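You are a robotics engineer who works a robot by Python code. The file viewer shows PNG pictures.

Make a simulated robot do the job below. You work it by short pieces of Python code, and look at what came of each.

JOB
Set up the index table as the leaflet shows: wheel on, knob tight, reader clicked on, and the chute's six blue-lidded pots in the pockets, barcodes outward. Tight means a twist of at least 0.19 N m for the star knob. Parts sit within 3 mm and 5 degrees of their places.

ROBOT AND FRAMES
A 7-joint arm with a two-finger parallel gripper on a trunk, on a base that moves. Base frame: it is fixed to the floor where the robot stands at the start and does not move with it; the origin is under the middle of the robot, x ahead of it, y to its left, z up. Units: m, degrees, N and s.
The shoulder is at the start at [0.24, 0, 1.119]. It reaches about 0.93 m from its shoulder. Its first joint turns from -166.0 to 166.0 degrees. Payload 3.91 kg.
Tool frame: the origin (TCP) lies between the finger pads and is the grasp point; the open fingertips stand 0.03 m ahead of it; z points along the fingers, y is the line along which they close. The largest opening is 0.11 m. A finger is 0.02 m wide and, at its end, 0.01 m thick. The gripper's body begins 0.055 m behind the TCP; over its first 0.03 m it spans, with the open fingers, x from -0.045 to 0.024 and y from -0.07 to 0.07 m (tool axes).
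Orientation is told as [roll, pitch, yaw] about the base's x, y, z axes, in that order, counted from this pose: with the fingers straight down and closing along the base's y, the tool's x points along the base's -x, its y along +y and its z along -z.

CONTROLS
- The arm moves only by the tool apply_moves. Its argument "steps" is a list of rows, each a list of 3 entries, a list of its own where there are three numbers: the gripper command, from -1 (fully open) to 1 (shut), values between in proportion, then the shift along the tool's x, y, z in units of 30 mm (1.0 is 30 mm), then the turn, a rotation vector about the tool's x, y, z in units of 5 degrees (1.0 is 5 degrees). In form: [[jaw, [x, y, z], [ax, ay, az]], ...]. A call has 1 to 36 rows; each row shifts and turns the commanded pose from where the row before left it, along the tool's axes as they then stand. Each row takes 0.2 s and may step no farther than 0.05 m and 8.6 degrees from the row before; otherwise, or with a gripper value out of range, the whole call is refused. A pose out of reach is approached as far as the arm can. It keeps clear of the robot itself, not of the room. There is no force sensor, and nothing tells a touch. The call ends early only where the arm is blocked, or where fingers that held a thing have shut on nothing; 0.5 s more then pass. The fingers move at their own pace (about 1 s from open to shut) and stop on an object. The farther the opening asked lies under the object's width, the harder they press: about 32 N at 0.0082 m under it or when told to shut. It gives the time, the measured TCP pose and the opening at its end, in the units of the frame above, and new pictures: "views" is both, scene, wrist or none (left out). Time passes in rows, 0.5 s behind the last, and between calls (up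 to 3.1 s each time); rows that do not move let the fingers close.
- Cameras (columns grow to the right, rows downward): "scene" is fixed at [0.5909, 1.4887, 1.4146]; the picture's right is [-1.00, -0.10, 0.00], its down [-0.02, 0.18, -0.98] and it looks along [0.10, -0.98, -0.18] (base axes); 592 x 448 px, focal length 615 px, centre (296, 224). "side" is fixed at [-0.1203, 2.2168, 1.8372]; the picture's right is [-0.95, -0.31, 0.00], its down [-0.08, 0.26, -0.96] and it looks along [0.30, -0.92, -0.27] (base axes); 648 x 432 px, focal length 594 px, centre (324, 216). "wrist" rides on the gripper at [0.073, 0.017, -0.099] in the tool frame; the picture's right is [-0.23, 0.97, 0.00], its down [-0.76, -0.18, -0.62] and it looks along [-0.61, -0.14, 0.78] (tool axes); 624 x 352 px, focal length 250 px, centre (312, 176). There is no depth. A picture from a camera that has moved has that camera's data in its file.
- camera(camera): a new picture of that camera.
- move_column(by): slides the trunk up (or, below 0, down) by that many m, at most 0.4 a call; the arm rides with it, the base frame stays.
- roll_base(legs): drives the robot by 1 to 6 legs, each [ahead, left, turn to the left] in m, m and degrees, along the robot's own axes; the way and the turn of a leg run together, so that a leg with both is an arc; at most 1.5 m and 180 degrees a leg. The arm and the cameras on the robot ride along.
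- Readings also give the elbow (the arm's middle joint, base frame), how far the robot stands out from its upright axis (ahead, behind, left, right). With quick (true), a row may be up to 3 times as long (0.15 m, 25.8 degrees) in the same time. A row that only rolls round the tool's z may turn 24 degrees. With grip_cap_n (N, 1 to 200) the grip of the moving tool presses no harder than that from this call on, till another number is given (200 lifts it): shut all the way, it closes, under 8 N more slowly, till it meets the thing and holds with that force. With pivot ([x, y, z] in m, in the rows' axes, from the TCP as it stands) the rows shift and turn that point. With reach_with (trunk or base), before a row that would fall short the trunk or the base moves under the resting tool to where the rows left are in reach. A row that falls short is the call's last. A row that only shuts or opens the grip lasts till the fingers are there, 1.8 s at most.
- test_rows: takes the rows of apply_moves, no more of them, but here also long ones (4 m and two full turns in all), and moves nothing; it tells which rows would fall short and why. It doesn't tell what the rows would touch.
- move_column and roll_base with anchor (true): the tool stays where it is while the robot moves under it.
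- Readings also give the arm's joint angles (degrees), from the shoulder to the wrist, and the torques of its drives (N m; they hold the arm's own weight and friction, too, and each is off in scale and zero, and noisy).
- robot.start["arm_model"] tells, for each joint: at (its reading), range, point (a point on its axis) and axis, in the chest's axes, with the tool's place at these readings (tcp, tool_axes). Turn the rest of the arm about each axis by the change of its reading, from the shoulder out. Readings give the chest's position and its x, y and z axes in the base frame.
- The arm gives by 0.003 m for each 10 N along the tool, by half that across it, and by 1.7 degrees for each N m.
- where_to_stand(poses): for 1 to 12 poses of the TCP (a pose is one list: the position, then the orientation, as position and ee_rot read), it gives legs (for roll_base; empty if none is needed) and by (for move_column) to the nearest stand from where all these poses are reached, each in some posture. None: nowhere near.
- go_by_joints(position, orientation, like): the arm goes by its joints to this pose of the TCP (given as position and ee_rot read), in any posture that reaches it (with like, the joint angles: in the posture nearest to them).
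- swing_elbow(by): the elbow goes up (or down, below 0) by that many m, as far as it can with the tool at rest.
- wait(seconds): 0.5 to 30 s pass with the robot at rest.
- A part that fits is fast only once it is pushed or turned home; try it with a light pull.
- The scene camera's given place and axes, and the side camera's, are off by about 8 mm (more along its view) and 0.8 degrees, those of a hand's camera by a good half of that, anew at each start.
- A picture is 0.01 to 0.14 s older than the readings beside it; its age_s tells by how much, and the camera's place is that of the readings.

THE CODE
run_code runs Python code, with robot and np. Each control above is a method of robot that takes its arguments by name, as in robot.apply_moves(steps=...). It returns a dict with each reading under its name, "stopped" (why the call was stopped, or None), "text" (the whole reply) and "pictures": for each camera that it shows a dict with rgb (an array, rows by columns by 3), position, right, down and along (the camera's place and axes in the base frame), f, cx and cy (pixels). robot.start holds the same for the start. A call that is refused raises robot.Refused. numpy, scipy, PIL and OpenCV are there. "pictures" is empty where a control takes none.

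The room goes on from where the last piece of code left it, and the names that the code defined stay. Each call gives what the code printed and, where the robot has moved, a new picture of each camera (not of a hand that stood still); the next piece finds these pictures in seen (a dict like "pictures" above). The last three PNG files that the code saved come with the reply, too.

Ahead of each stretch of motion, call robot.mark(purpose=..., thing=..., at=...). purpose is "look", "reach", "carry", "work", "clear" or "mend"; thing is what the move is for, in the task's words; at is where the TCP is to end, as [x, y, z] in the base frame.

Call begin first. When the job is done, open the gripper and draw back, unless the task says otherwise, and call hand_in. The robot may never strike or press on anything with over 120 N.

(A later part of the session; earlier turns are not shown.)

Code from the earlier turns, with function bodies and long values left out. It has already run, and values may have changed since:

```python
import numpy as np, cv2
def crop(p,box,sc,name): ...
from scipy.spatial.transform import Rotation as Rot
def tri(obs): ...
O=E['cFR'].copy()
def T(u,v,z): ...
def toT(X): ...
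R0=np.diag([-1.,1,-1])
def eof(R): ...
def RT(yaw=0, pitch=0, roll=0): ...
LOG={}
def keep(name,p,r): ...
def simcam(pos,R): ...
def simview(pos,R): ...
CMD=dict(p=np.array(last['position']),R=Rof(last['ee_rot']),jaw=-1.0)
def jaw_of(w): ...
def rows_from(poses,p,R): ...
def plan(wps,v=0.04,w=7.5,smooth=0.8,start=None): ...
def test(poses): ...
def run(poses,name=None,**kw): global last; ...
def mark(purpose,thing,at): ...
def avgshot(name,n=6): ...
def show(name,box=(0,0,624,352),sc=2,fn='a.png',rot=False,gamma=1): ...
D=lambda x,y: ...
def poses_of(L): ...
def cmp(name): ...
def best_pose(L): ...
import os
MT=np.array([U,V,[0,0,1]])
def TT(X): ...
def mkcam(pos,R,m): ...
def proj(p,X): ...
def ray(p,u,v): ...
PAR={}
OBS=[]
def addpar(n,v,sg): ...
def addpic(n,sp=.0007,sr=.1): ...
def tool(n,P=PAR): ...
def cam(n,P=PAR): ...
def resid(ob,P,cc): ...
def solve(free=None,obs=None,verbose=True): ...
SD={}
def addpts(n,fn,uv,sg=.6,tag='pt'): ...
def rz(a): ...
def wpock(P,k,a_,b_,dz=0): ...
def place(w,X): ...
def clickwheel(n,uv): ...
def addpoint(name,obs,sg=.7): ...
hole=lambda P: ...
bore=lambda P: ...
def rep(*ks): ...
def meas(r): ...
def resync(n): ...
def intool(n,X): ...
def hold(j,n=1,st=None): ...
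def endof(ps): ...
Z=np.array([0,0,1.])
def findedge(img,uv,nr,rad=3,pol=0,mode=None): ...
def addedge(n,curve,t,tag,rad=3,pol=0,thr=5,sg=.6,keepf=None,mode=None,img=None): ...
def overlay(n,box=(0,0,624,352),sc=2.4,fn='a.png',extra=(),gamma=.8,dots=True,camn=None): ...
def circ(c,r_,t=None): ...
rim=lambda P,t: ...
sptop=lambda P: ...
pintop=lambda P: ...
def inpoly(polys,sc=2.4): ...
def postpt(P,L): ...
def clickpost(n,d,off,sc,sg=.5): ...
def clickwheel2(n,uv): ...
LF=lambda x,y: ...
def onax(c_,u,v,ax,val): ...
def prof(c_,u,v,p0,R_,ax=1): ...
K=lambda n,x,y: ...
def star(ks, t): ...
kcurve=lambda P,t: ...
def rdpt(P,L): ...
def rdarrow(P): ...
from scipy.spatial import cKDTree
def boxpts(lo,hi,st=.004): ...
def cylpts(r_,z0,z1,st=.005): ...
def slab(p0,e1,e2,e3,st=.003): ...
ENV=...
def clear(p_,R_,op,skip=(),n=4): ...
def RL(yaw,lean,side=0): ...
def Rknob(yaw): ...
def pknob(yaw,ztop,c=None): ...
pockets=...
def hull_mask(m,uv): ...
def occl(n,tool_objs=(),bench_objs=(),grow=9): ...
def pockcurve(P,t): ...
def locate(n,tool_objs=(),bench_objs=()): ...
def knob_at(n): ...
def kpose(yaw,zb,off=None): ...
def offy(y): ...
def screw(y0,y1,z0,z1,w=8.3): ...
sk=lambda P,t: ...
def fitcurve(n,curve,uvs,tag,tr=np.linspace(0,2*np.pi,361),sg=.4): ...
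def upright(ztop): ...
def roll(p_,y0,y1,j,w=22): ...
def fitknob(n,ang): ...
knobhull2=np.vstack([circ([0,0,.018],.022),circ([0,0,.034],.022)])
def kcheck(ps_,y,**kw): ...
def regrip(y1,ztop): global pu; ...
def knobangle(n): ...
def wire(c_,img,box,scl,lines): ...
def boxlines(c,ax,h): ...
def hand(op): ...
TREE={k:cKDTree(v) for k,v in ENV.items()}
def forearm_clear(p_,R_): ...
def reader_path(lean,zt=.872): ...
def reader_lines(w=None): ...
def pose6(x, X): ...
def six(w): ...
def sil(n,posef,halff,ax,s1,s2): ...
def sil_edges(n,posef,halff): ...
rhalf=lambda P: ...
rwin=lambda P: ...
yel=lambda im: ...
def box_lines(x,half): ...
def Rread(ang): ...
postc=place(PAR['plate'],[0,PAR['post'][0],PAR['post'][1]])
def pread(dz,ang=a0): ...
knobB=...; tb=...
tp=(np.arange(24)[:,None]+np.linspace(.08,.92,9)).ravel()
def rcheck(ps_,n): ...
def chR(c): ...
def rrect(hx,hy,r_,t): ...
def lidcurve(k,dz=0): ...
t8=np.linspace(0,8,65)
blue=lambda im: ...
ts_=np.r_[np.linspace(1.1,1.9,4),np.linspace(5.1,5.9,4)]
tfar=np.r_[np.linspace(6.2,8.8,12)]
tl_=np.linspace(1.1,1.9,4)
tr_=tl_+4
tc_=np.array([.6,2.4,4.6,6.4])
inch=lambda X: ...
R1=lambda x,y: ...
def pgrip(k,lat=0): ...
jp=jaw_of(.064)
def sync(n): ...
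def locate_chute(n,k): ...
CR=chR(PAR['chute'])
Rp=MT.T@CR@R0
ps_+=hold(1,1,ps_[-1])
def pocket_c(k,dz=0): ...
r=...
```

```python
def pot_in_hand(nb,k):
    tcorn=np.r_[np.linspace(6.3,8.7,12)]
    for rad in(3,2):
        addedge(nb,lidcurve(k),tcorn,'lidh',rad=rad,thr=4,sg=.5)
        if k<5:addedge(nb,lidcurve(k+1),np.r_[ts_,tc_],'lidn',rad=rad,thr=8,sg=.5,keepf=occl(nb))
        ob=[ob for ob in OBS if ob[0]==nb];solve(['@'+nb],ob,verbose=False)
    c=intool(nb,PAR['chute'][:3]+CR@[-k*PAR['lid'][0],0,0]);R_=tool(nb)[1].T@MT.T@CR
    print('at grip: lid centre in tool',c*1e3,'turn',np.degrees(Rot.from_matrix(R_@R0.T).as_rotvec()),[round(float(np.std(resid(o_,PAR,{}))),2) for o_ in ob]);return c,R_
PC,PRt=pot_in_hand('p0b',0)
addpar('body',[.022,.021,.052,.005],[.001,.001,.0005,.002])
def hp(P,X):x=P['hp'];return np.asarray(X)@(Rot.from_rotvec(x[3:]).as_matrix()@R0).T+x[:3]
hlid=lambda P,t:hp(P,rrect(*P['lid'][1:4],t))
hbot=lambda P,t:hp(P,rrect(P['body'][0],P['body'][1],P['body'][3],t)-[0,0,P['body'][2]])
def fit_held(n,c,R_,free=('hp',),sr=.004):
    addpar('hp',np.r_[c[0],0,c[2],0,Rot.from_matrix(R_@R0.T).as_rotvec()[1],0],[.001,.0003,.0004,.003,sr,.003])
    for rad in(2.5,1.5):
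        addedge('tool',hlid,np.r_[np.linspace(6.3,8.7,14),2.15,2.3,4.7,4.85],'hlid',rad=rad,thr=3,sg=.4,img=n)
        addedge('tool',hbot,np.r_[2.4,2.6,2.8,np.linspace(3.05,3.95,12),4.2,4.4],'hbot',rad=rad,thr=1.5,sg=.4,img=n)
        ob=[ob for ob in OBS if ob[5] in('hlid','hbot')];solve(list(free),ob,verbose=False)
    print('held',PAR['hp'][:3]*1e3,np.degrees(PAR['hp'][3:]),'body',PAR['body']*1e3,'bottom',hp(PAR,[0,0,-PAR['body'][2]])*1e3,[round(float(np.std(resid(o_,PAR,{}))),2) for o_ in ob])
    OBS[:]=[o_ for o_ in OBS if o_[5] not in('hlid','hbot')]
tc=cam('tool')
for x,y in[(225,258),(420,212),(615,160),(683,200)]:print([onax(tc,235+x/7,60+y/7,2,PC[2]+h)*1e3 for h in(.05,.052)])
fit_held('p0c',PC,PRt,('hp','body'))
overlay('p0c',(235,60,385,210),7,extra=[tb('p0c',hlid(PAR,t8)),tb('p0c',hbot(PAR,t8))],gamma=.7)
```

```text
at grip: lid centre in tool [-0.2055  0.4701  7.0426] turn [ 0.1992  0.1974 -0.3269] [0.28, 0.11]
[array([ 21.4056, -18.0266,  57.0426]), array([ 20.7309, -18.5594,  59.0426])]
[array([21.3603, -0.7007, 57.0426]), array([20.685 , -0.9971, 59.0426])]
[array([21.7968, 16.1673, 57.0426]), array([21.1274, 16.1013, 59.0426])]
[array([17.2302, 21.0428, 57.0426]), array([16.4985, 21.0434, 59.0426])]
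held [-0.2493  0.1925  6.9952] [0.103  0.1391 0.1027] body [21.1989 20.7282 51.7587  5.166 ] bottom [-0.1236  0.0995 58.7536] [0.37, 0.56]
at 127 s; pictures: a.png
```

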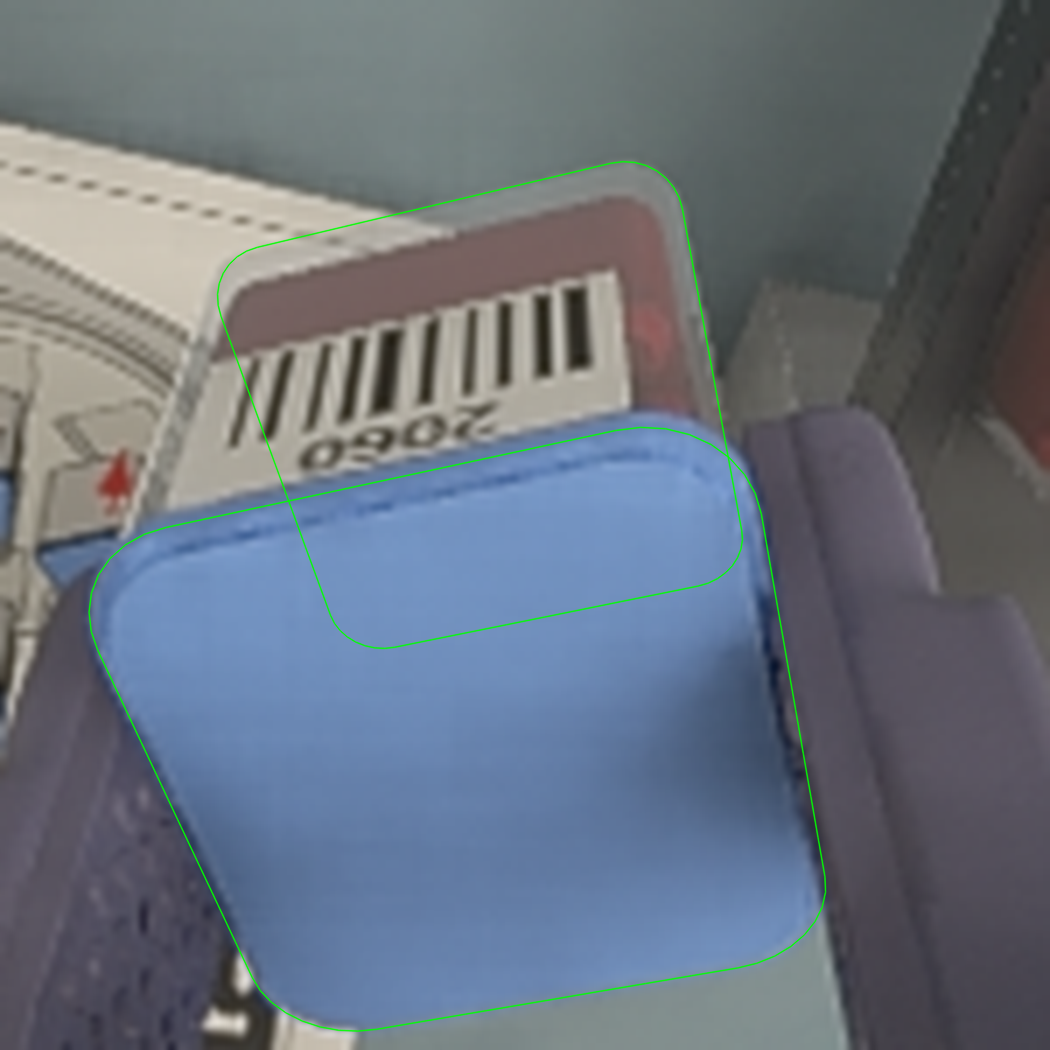

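```python
old=PAR['wheel2'].copy()
solve(['wheel2','@k23','@k24','@k25'],[ob for ob in OBS if ob[0] in('k23','k24','k25')],verbose=False);print(old,PAR['wheel2'],SD['wheel2'])
def Rpock(k):return MT.T@rz(PAR['wheel2'][3]+np.radians(30+60*k-180))@(Rot.from_rotvec(PAR['hp'][3:]*[0,1,0]).as_matrix()@R0).T
def PB():return hp(PAR,[0,0,-PAR['body'][2]])*[1,.5,1]
def ppock(k,dz):return TT(pocket_c(k,dz))-Rpock(k)@PB()
readerB=postc+boxpts([-.019,-.017,0],[.019,.016,.044],.003)
ENV['reader']=np.vstack([readerB,postc+boxpts([-.01,-.01,-.06],[.01,.01,0])]);ENV['knob']=PAR['plate'][:3]+np.vstack([cylpts(.021,.01,.052,.003),circ([0,0,.052],.012)]);PLACED=[]
def placed_box(k,st=.003):return pocket_c(k)+boxpts([-.023,-.022,-.01],[.023,.022,.043],st)@rz(PAR['wheel2'][3]+np.radians(30+60*k)).T
def update_env(first):
    ENV['pots']=PAR['chute'][:3]+boxpts([-5*.0455-.023,-.022,-.052],[-first*.0455+.023,.022,0],.003)@CR.T if first<6 else np.array([[9.,9,9]])
    ENV['chute']=PAR['chute'][:3]+np.vstack([boxpts([-.266,sg*.0245,-.06],[.043,sg*.0315,-.0415],.003) for sg in(1,-1)])@CR.T
    if PLACED:ENV['placed']=np.vstack([placed_box(k) for k in PLACED])
    TREE.update({k:cKDTree(v) for k,v in ENV.items()})
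update_env(1)
def potpts():return hp(PAR,boxpts([-.023,-.022,-.052],[.023,.022,0],.006))
def path_clear(ps,op,held):
    c=sorted([clear(p_,R_,op if op else (1-j)*.055)[0] for p_,R_,j in ps])[:2]
    if held:c+=[(round(1e3*min(TREE[k].query((potpts()@R_.T+p_-O)@MT.T)[0].min() for p_,R_,j in ps),1),'pot',k) for k in TREE if k!='wall']
    return sorted((float(a_),b_,c_) for a_,b_,c_ in c)[:4]
def pot_at(n,k):
    locate(n,[potpts()],[knobB,readerB]+[placed_box(q,1) for q in PLACED])
    Rk_=rz(PAR['wheel2'][3]+np.radians(30+60*k));e=(tb(n,PB())-pocket_c(k))@Rk_*1e3
    print('pot bottom - pocket (out, along, up) mm',e,'turn',np.degrees(Rot.from_matrix(tool(n)[1]@Rpock(k).T).as_rotvec()))
    overlay(n,(205,20,415,220),4.6,extra=[tb(n,hlid(PAR,t8)),tb(n,hbot(PAR,np.linspace(2,5,30)))]+pockets(),gamma=.7);return e
ps_=plan([(T(.255,.47,1.035),RL(85,2),1),(ppock(5,.055),RT(140),1),(ppock(5,.035),Rpock(5),1,.02),(ppock(5,.003),None,1,.016)],w=8.4,smooth=.6)
c_=path_clear(ps_,.043,True);print(c_);t_=test(ps_)
if c_[0][0]>8 and 'every row' in t_['text']:
    r=run(ps_,'p0d');avgshot('p0d',4);addpic('p0d');pot_at('p0d',5)
```

```text
[0.1791 0.4051 0.9099 0.0073] [0.1791 0.4055 0.9101 0.0074] [0.0004 0.0004 0.0004 0.0011]
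[(21.2, 'pot', 'knob'), (42.9, 'fing', 'knob'), (42.9, 'fing', 'knob'), (44.4, 'pot', 'reader')]
18 rows: every row is in reach
p0d t 131.0 tab [0.2375 0.3701 0.9716] err mm [-2.8  0.1 -0.3] rot err [-0.05 -0.31 -0.16] open 0.0428
  q [78.4, 93.5, -82.4, 114.4, 96.4, -95.2, -113.1] tau [1.63, 16.05, 9.49, 0.26, 0.04, -0.17, -0.05] elbow [-0.0705  0.182   1.1389]
locate p0d 51 [0.22] [0.1192 0.1814 0.35  ] true-cmd mm [-2.7195 -0.0187 -0.308 ]
pot bottom - pocket (out, along, up) mm [-2.1619 -1.1647  2.6916] turn [-0.023  -0.266  -0.1517]
at 131 s; pictures: scene, wrist, side, a.png
```

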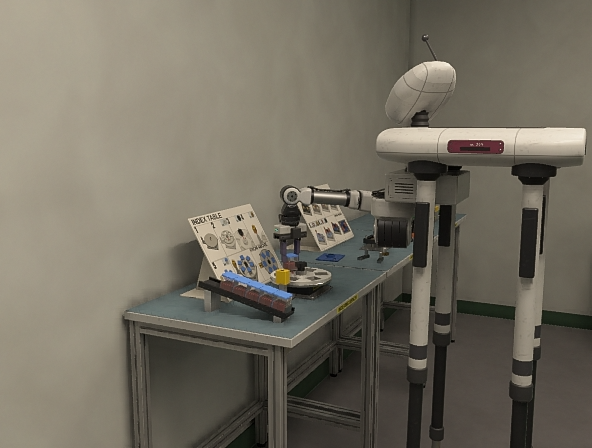

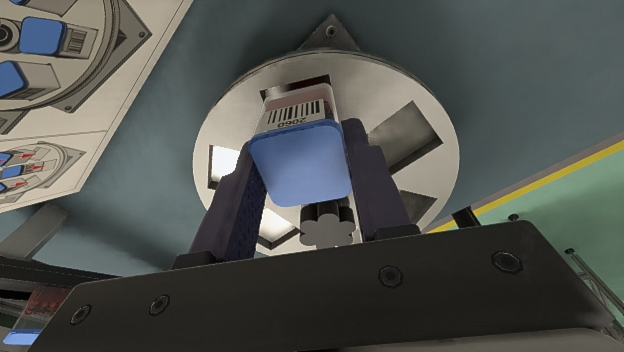

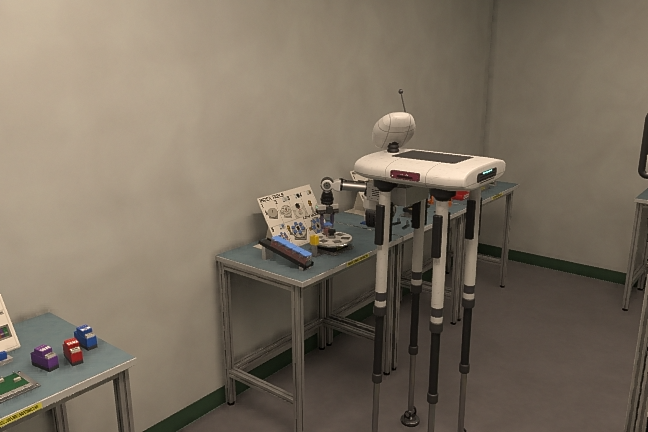

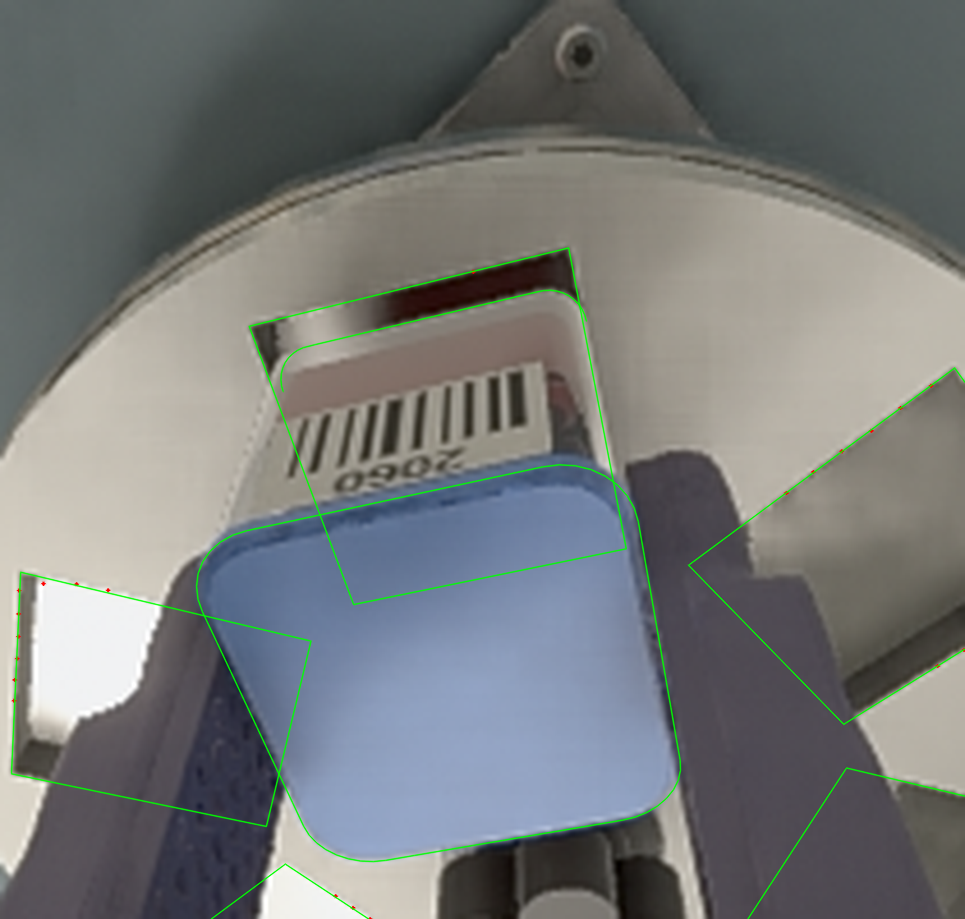

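```python
sync('p0d')
ps_=[(ppock(5,.002),Rpock(5),1),(ppock(5,.001),Rpock(5),1),(ppock(5,-.0015),Rpock(5),1),(ppock(5,-.004),Rpock(5),1)]
r=run(ps_,'p0e');avgshot('p0e',2);addpic('p0e');e=pot_at('p0e',5)
```

```text
p0e t 132.1 tab [0.2397 0.3715 0.9645] err mm [-0.3  0.7 -0.4] rot err [-0.08  0.19 -0.06] open 0.0428
  q [77.8, 93.0, -83.3, 113.9, 95.6, -95.1, -113.1] tau [1.62, 16.12, 9.79, -0.31, -0.06, -0.14, 0.03] elbow [-0.066   0.1816  1.1347]
locate p0e 45 [0.11] [-0.3007  0.2673  0.2817] true-cmd mm [-0.0387  0.4038 -0.5603]
pot bottom - pocket (out, along, up) mm [-0.2864  0.1551 -4.5596] turn [-0.0723  0.1658 -0.15  ]
at 132 s; pictures: scene, wrist, side, a.png
```

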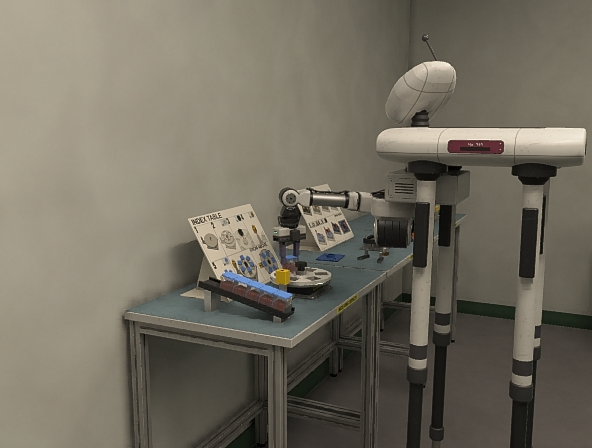

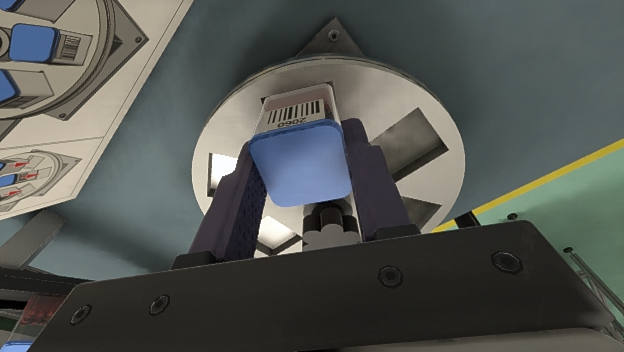

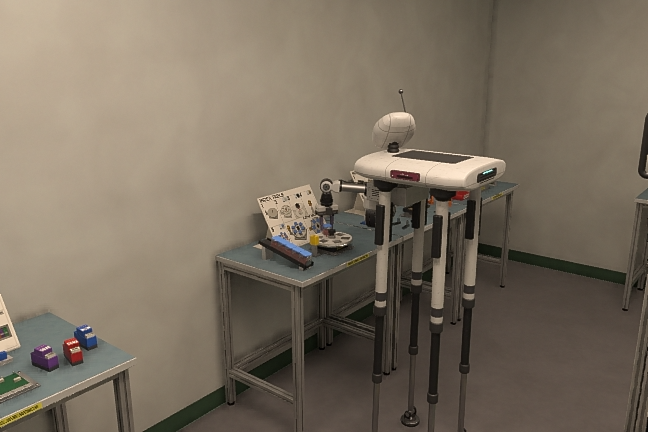

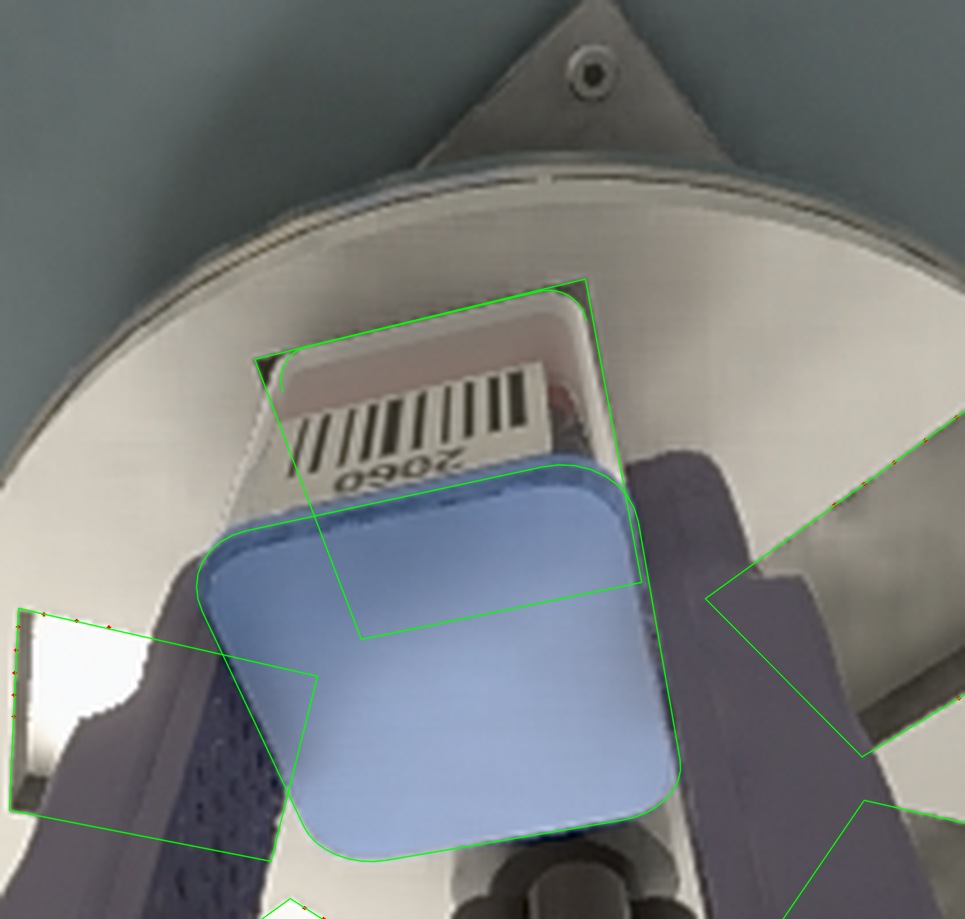

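```python
r=run([(ppock(5,-.008),Rpock(5),1),(ppock(5,-.011),Rpock(5),1)],'p0f');addpic('p0f');e=pot_at('p0f',5)
# reach of the other pockets with this way of gripping (nothing moves)
for k,ys in[(0,[180,210]),(1,[70,-10,-90]),(2,[60,-30]),(3,[90,30])]:
    print(k,robot.test_rows(steps=rows_from([(ppock(5,.06),Rpock(5),1)]+[(ppock(k,.06),RT(y),1) for y in ys]+[(ppock(k,-.011),Rpock(k),1)],CMD['p'],CMD['R']))['text'])
print('low pot',robot.test_rows(steps=rows_from([(ppock(5,.06),Rpock(5),1),(T(.18,.55,1.04),RT(75),1),(pgrip(5)-.06*Rp[:,2],Rp,1),(pgrip(5),Rp,1)],CMD['p'],CMD['R']))['text'])
```

```text
p0f t 133.0 tab [0.239  0.3708 0.9558] err mm [-1.2  0.3 -2.1] rot err [-0.08  0.19 -0.06] open 0.0428
  q [77.8, 92.4, -84.0, 114.0, 94.8, -94.8, -113.1] tau [1.22, 16.33, 9.67, -0.07, -0.06, -0.14, -0.13] elbow [-0.0672  0.1838  1.1312]
locate p0f 42 [0.29] [0.476  0.4785 0.8643] true-cmd mm [-0.0171  0.388  -0.8925]
pot bottom - pocket (out, along, up) mm [ -0.3067   0.1217 -11.8915] turn [-0.0563  0.218  -0.1429]
0 every row is in reach
1 every row is in reach
2 every row is in reach
3 every row is in reach
low pot every row is in reach
at 133 s; pictures: scene, wrist, side, a.png
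```

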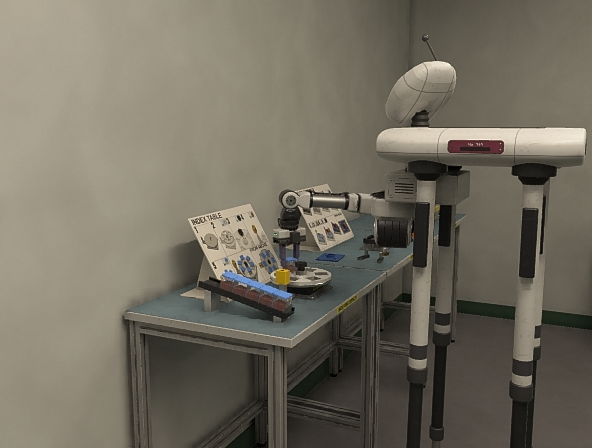

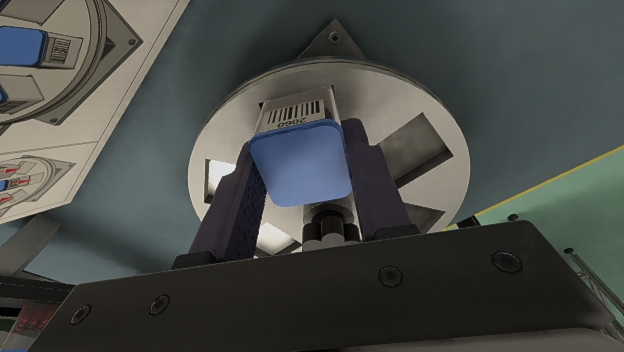

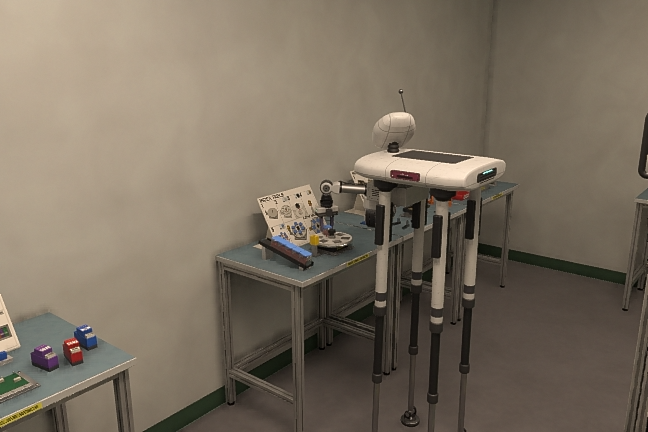

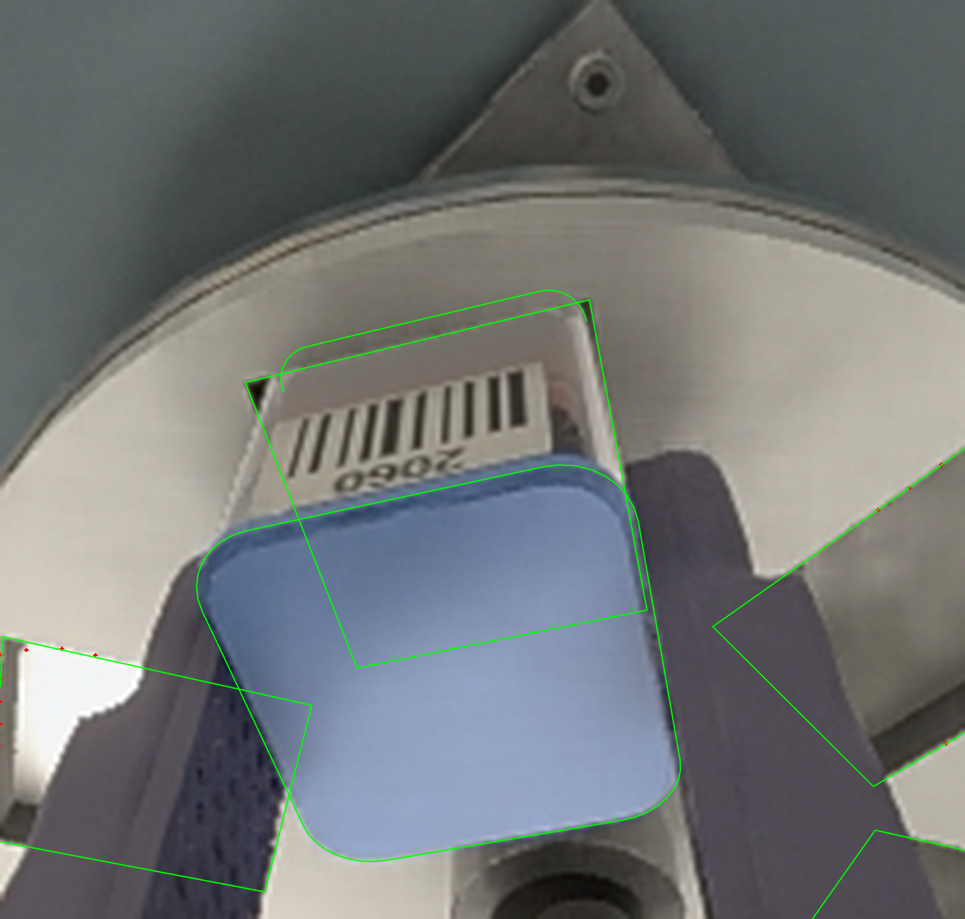

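```python
def yaw_of(k):return {0:210,1:-90,2:-30,3:30,4:90,5:150}[k]
def leave_and_reach(kp,kc):
    y=yaw_of(kp);ps=[(CMD['p']-.001*Z,CMD['R'],1)] if kp==5 else [];ps+=hold(jaw_of(.058),1,ps[-1] if ps else None)
    up=CMD['p']+.036*Z;over=pgrip(kc)-.07*Rp[:,2];a_,b_=toT(up),toT(over);zc=max(1.02,b_[2])
    f1,f2=.15,.75;m1=a_+(b_-a_)*f1;m1[2]=1.018;m2=a_+(b_-a_)*f2;m2[2]=zc
    wps=[(up,None,jaw_of(.058),.022),(TT(m1),RL(y*(1-.1),1.2),jp),(TT((m1+m2)/2),RL(y*.55,5.4),jp),(TT(m2),RL(y*.2,9.6),jp),(over,Rp,jp),(pgrip(kc)-.042*Rp[:,2],Rp,jp,.02)]
    return ps+plan(wps,start=endof(ps),w=8.4,smooth=.6)
def go_next(kp,kc):
    if kp not in PLACED:PLACED.append(kp)
    update_env(kc);ps=leave_and_reach(kp,kc);c_=path_clear(ps[2:],None,False);print(c_);t_=test(ps)
    assert c_[0][0]>5 and 'every row' in t_['text']
    mark("reach","blue-lidded pot",pgrip(kc));n='p%da'%kc
    run(ps,n);avgshot(n,2);addpic(n);locate_chute(n,kc);sync(n)
    overlay(n,extra=[lidcurve(k)(PAR,t8) for k in range(kc,min(kc+3,6))],gamma=.9,sc=2)
go_next(5,1)
crop(robot.camera(camera='scene')['pictures']['scene'],(195,245,345,325),9,'b.png')
```

```text
[(6.8, 'fing', 'placed'), (7.0, 'fing', 'placed')]
25 rows: every row is in reach
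p1a t 138.7 tab [0.2597 0.7148 1.0134] err mm [ 0.7 -1.1 -0.9] rot err [-0.11  0.27 -0.35] open 0.0628
  q [34.0, 106.0, -84.7, 113.7, 95.0, -86.6, 81.5] tau [1.17, 14.85, 9.03, -1.42, -0.16, -0.05, -0.14] elbow [0.1285 0.3648 1.217 ]
lid res [0.17, 0.11] [ 0.0144 -0.3138 -0.1694]
at 139 s; pictures: scene, wrist, side, a.png, b.png
```

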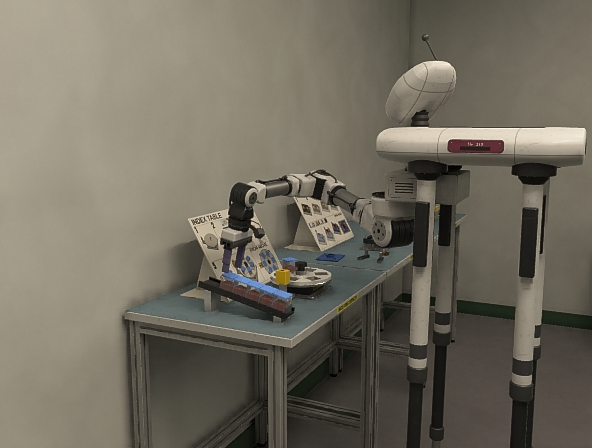

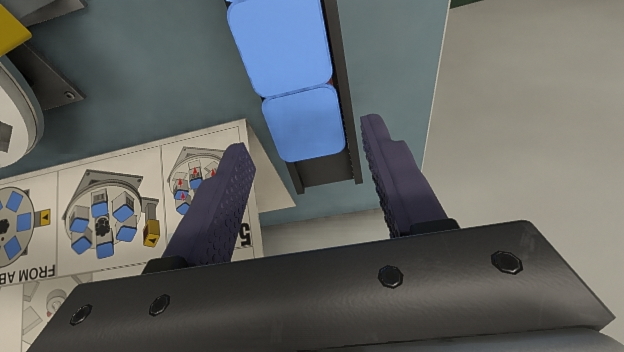

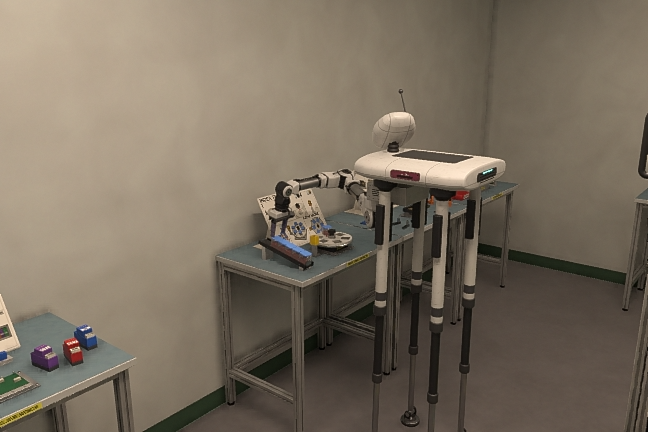

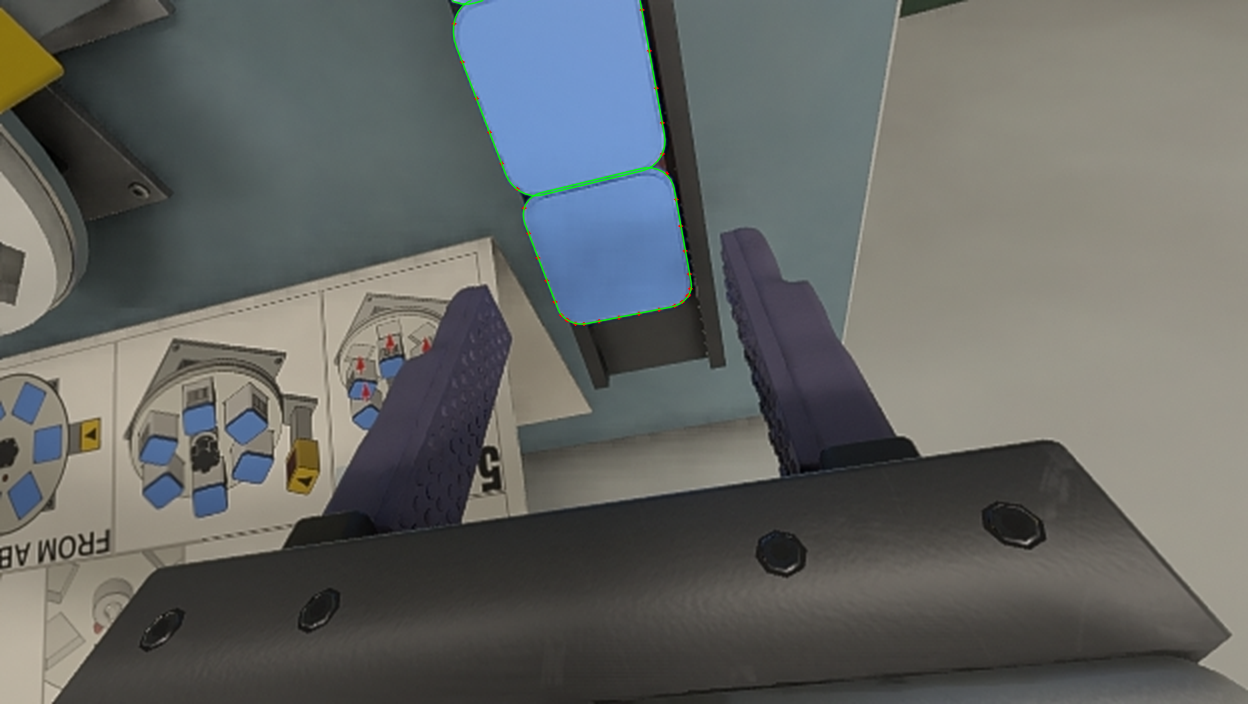

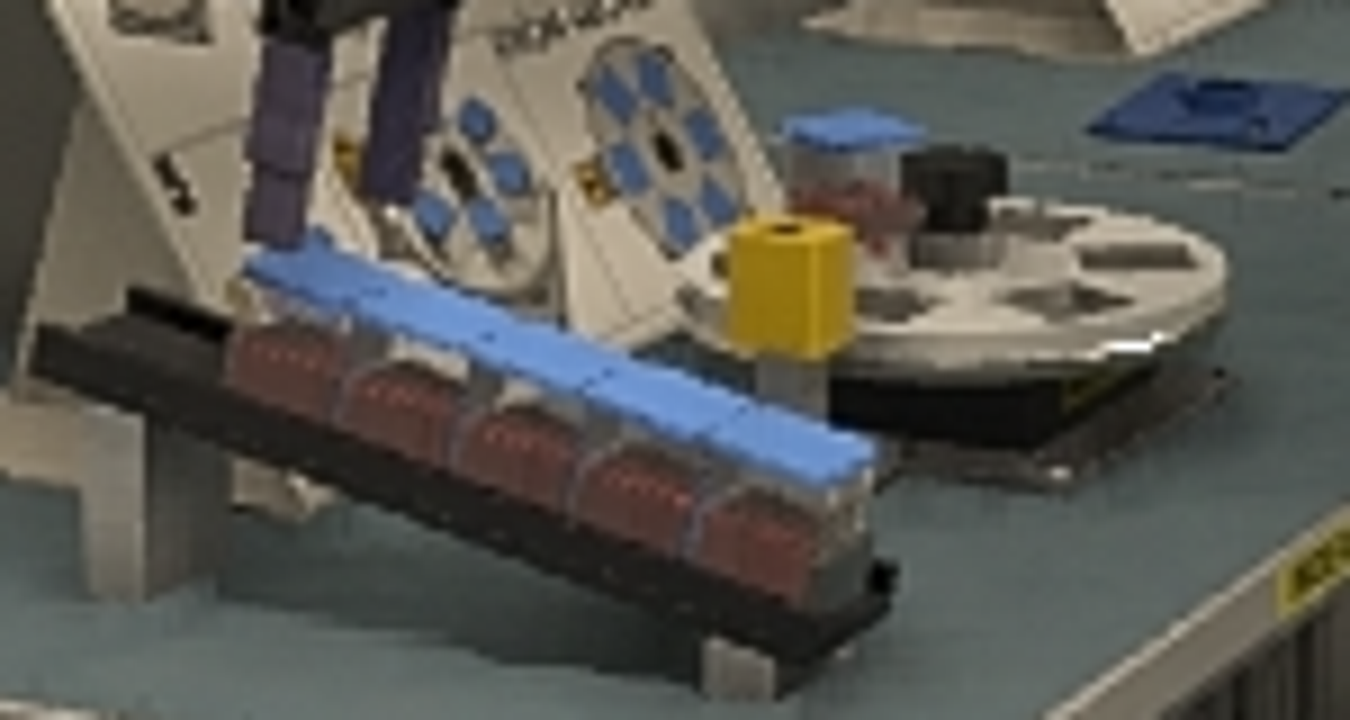

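```python
wrim=lambda P,t:circ(P['wheel2'][:3],P['ws'][0],t)
PAR['ws'][0]=.104
def add_rim(n,kf):
    cp=toT(cam(n)['position']);t=np.radians(np.arange(0,360,4.));X=wrim(PAR,t);far=((cp-X)[:,:2]*np.stack([np.cos(t),np.sin(t)],-1)).sum(1)<-.03
    return addedge(n,wrim,t[far],'wrim',rad=2,thr=8,keepf=kf,sg=.5)
for n in('k10','k11','k16'):add_rim(n,occl(n,[knobhull2]))
w_old=PAR['ws'].copy();solve(['ws'],[ob for ob in OBS if ob[5]=='wrim']);w_old[0]=PAR['ws'][0];PAR['ws']=w_old;print(PAR['ws'])
def pot_at(n,k):
    hull=np.vstack([hlid(PAR,t8),hbot(PAR,t8)]);kf=occl(n,[hull],[knobB,readerB]+[placed_box(q,1) for q in PLACED],grow=7)
    for rad in(2.5,1.5):
        c1=addedge(n,pockcurve,tp,'pock',rad=rad,thr=4,keepf=kf,sg=.5);c2=add_rim(n,kf);ob=[ob for ob in OBS if ob[0]==n];solve(['@'+n],ob,verbose=False)
    Rk_=rz(PAR['wheel2'][3]+np.radians(30+60*k));e=(tb(n,PB())-pocket_c(k))@Rk_*1e3
    print('edges',c1,c2,[round(float(np.std(resid(o_,PAR,{}))),2) for o_ in ob],'pot bottom - pocket (out, along, up) mm',e,'turn',np.degrees(Rot.from_matrix(tool(n)[1]@Rpock(k).T).as_rotvec()))
    overlay(n,(170,20,480,240),4,extra=[tb(n,hlid(PAR,t8)),tb(n,hbot(PAR,np.linspace(2,5,30))),pockets()[k]],gamma=.7);return e
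HP0=PAR['hp'].copy()
def grip_and_carry(kc,kp):
    ps=plan([(pgrip(kc),Rp,jaw_of(.056),.018)],smooth=.5);ps+=hold(1,1,ps[-1]);nb='p%db'%kc
    r=run(ps,nb);addpic(nb);assert .040<r['opening']<.046 and not r['stopped']
    c,R_=pot_in_hand(nb,kc);PAR['hp']=np.r_[c[0],0,c[2],0,Rot.from_matrix(R_@R0.T).as_rotvec()[1],0];update_env(kc+1)
    y=yaw_of(kp);up=pgrip(kc)-.058*Rp[:,2]-.006*Rp[:,0];over=ppock(kp,.052);a_,b_=toT(up),toT(over)
    m1=a_+(b_-a_)*.25;m1[2]=max(a_[2],1.03);m2=a_+(b_-a_)*.85;m2[2]=1.034
    wps=[(pgrip(kc)-.008*Rp[:,2]-.003*Rp[:,0],None,1,.012),(up,None,1,.03),(TT(m1),RL(y*.2,9.6),1),(TT((m1+m2)/2),RL(y*.55,5),1),(TT(m2),RL(y*.9,1),1),(over,Rpock(kp),1,.03),(ppock(kp,.003),None,1,.018)]
    ps=plan(wps,w=8.4,smooth=.6);c_=path_clear(ps[4:],.043,True);print(c_);t_=test(ps)
    assert c_[0][0]>6 and 'every row' in t_['text']
    mark("carry","blue-lidded pot",ppock(kp,-.012));n='p%dd'%kc
    r=run(ps,n);avgshot(n,4);addpic(n);fit_held(n,c,R_);return pot_at(n,kp)
e=grip_and_carry(1,4)
```

```text
cost 59.3 [('k10', 'wrim', 46, 0.58), ('k11', 'wrim', 46, 0.31), ('k16', 'wrim', 46, 0.62)]
[0.1037 0.0699 0.0225 0.0215 0.0327 0.004  0.018  0.014  0.0085 0.008 ]
p1b t 141.4 tab [0.2669 0.7157 0.9725] err mm [-0.5  0.3 -0.7] rot err [ 0.09 -0.33 -0.17] open 0.0431
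  q [33.2, 102.5, -89.8, 114.4, 89.2, -83.2, 82.6] tau [0.53, 16.0, 9.64, -0.92, -0.16, -0.16, -0.12] elbow [0.1332 0.3646 1.1965]
at grip: lid centre in tool [-0.1665 -0.4641  5.6071] turn [ 0.1329  0.3436 -0.2285] [0.42, 0.14]
[(8.5, 'pot', 'placed'), (13.7, 'fing', 'placed'), (13.7, 'fing', 'placed'), (16.5, 'pot', 'reader')]
19 rows: every row is in reach
p1d t 145.7 tab [0.1791 0.3359 0.9696] err mm [-0.4  0.6 -0.9] rot err [ 0.01 -0.43 -0.17] open 0.0431
  q [89.8, 92.1, -82.2, 122.2, 96.1, -94.9, -56.8] tau [0.59, 15.34, 9.42, -0.25, 0.07, -0.16, 0.03] elbow [-0.1426  0.1682  1.1366]
held [-0.0752  0.1852  5.5115] [0.1023 0.3782 0.0299] body [21.1989 20.7282 51.7587  5.166 ] bottom [ 0.2664  0.0929 57.2689] [0.25, 0.26]
edges 56 17 [0.2, 0.12] pot bottom - pocket (out, along, up) mm [-1.0037  0.4618  2.1422] turn [-0.0705 -0.4124 -0.2417]
at 146 s; pictures: scene, wrist, side, a.png
```

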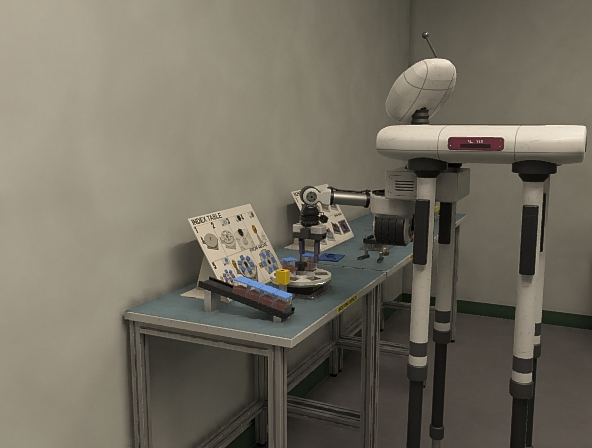

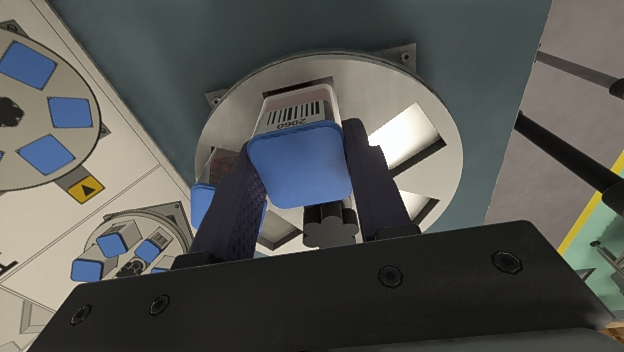

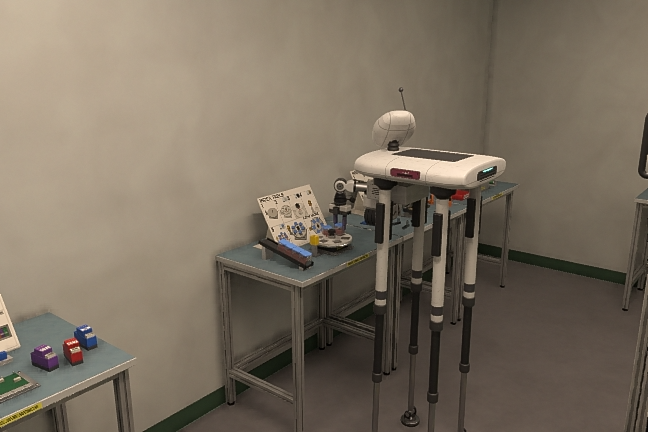

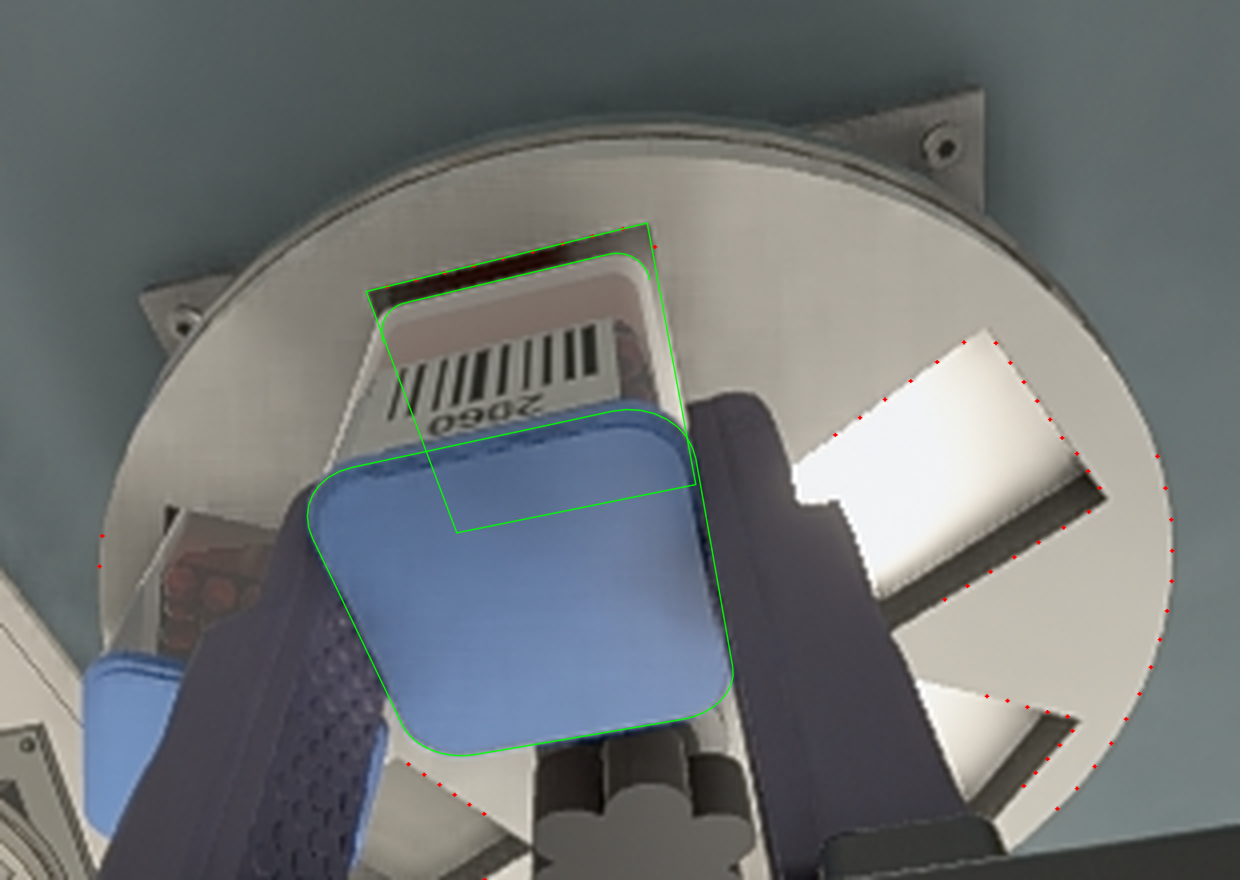

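```python
def insert(kc,kp):
    sync('p%dd'%kc);n='p%de'%kc
    r=run([(ppock(kp,z),Rpock(kp),1) for z in(.0015,0,-.003,-.0065)],n);avgshot(n,2);addpic(n);e=pot_at(n,kp)
    g=lambda m:np.asarray(LOG[m]['p']['rgb'],np.float32)[106:126,272:322].mean(-1)
    res_=cv2.matchTemplate(np.asarray(LOG[n]['p']['rgb'],np.float32)[100:132,266:328].mean(-1),g('p%dd'%kc),cv2.TM_CCOEFF_NORMED);sh=np.unravel_index(res_.argmax(),res_.shape)
    print('label shift',np.array(sh)-6,res_.max());os.replace('a.png','c.png')
    return e[2]<-5.3 and tuple(sh)==(6,6) and not r['stopped']
def leave_and_reach(kp,kc):
    y=yaw_of(kp);p0=ppock(kp,-.0128);ps=[(ppock(kp,-.0105),CMD['R'],1),(p0,CMD['R'],1)];ps+=hold(jaw_of(.058),1,ps[-1])
    up=p0+.038*Z;over=pgrip(kc)-.07*Rp[:,2];a_,b_=toT(up),toT(over);zc=max(1.02,b_[2])
    f1,f2=.15,.75;m1=a_+(b_-a_)*f1;m1[2]=1.018;m2=a_+(b_-a_)*f2;m2[2]=zc
    wps=[(up,None,jaw_of(.058),.022),(TT(m1),RL(y*(1-.1),1.2),jp),(TT((m1+m2)/2),RL(y*.55,5.4),jp),(TT(m2),RL(y*.2,9.6),jp),(over,Rp,jp),(pgrip(kc)-.042*Rp[:,2],Rp,jp,.02)]
    return ps+plan(wps,start=endof(ps),w=8.4,smooth=.6)
def go_next(kp,kc):
    if kp not in PLACED:PLACED.append(kp)
    update_env(kc);ps=leave_and_reach(kp,kc);c_=path_clear(ps[2:],None,False);print(c_);t_=test(ps)
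    assert c_[0][0]>4 and 'every row' in t_['text']
    n='p%df'%(kc-1);run(ps[:3],n);addpic(n)
    mark("reach","blue-lidded pot",pgrip(kc));n='p%da'%kc
    run(ps[3:],n);avgshot(n,2);addpic(n);locate_chute(n,kc);sync(n)
    overlay(n,extra=[lidcurve(k)(PAR,t8) for k in range(kc,min(kc+3,6))],gamma=.9,sc=2)
    crop(robot.camera(camera='scene')['pictures']['scene'],(195,245,345,325),7,'b.png')
if insert(1,4):go_next(4,2)
```

```text
p1e t 147.0 tab [0.1791 0.3343 0.9595] err mm [-0.9 -0.9 -1.4] rot err [-0.01  0.21  0.44] open 0.0431
  q [89.7, 91.4, -83.4, 122.1, 95.0, -94.7, -57.4] tau [0.68, 15.09, 8.62, -0.27, 0.06, -0.19, -0.12] elbow [-0.1422  0.1638  1.1295]
edges 35 15 [0.24, 0.14] pot bottom - pocket (out, along, up) mm [ 0.5288 -0.6823 -7.5123] turn [-0.0781  0.0906  0.2617]
label shift [0 0] 0.9993115
[(5.8, 'fing', 'placed'), (7.0, 'fing', 'placed')]
19 rows: every row is in reach
p1f t 148.0 tab [0.1791 0.3342 0.9523] err mm [-1.  -1.  -2.3] rot err [-0.01  0.21  0.44] open 0.0582
  q [89.7, 90.9, -84.1, 122.2, 94.2, -94.4, -57.4] tau [1.42, 15.53, 8.38, 0.31, 0.12, -0.15, 0.03] elbow [-0.1407  0.1651  1.126 ]
p2a t 151.6 tab [0.2121 0.7151 1.0038] err mm [-2.1  0.4 -1. ] rot err [0.23 0.36 0.51] open 0.0632
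  q [35.5, 104.9, -84.1, 122.5, 94.1, -86.3, 88.0] tau [1.3, 14.61, 8.53, -0.65, -0.18, -0.09, -0.18] elbow [0.1247 0.3559 1.2154]
lid res [0.18, 0.09] [-0.1719 -0.8854  0.4228]
at 152 s; pictures: scene, wrist, side, c.png, a.png, b.png
```

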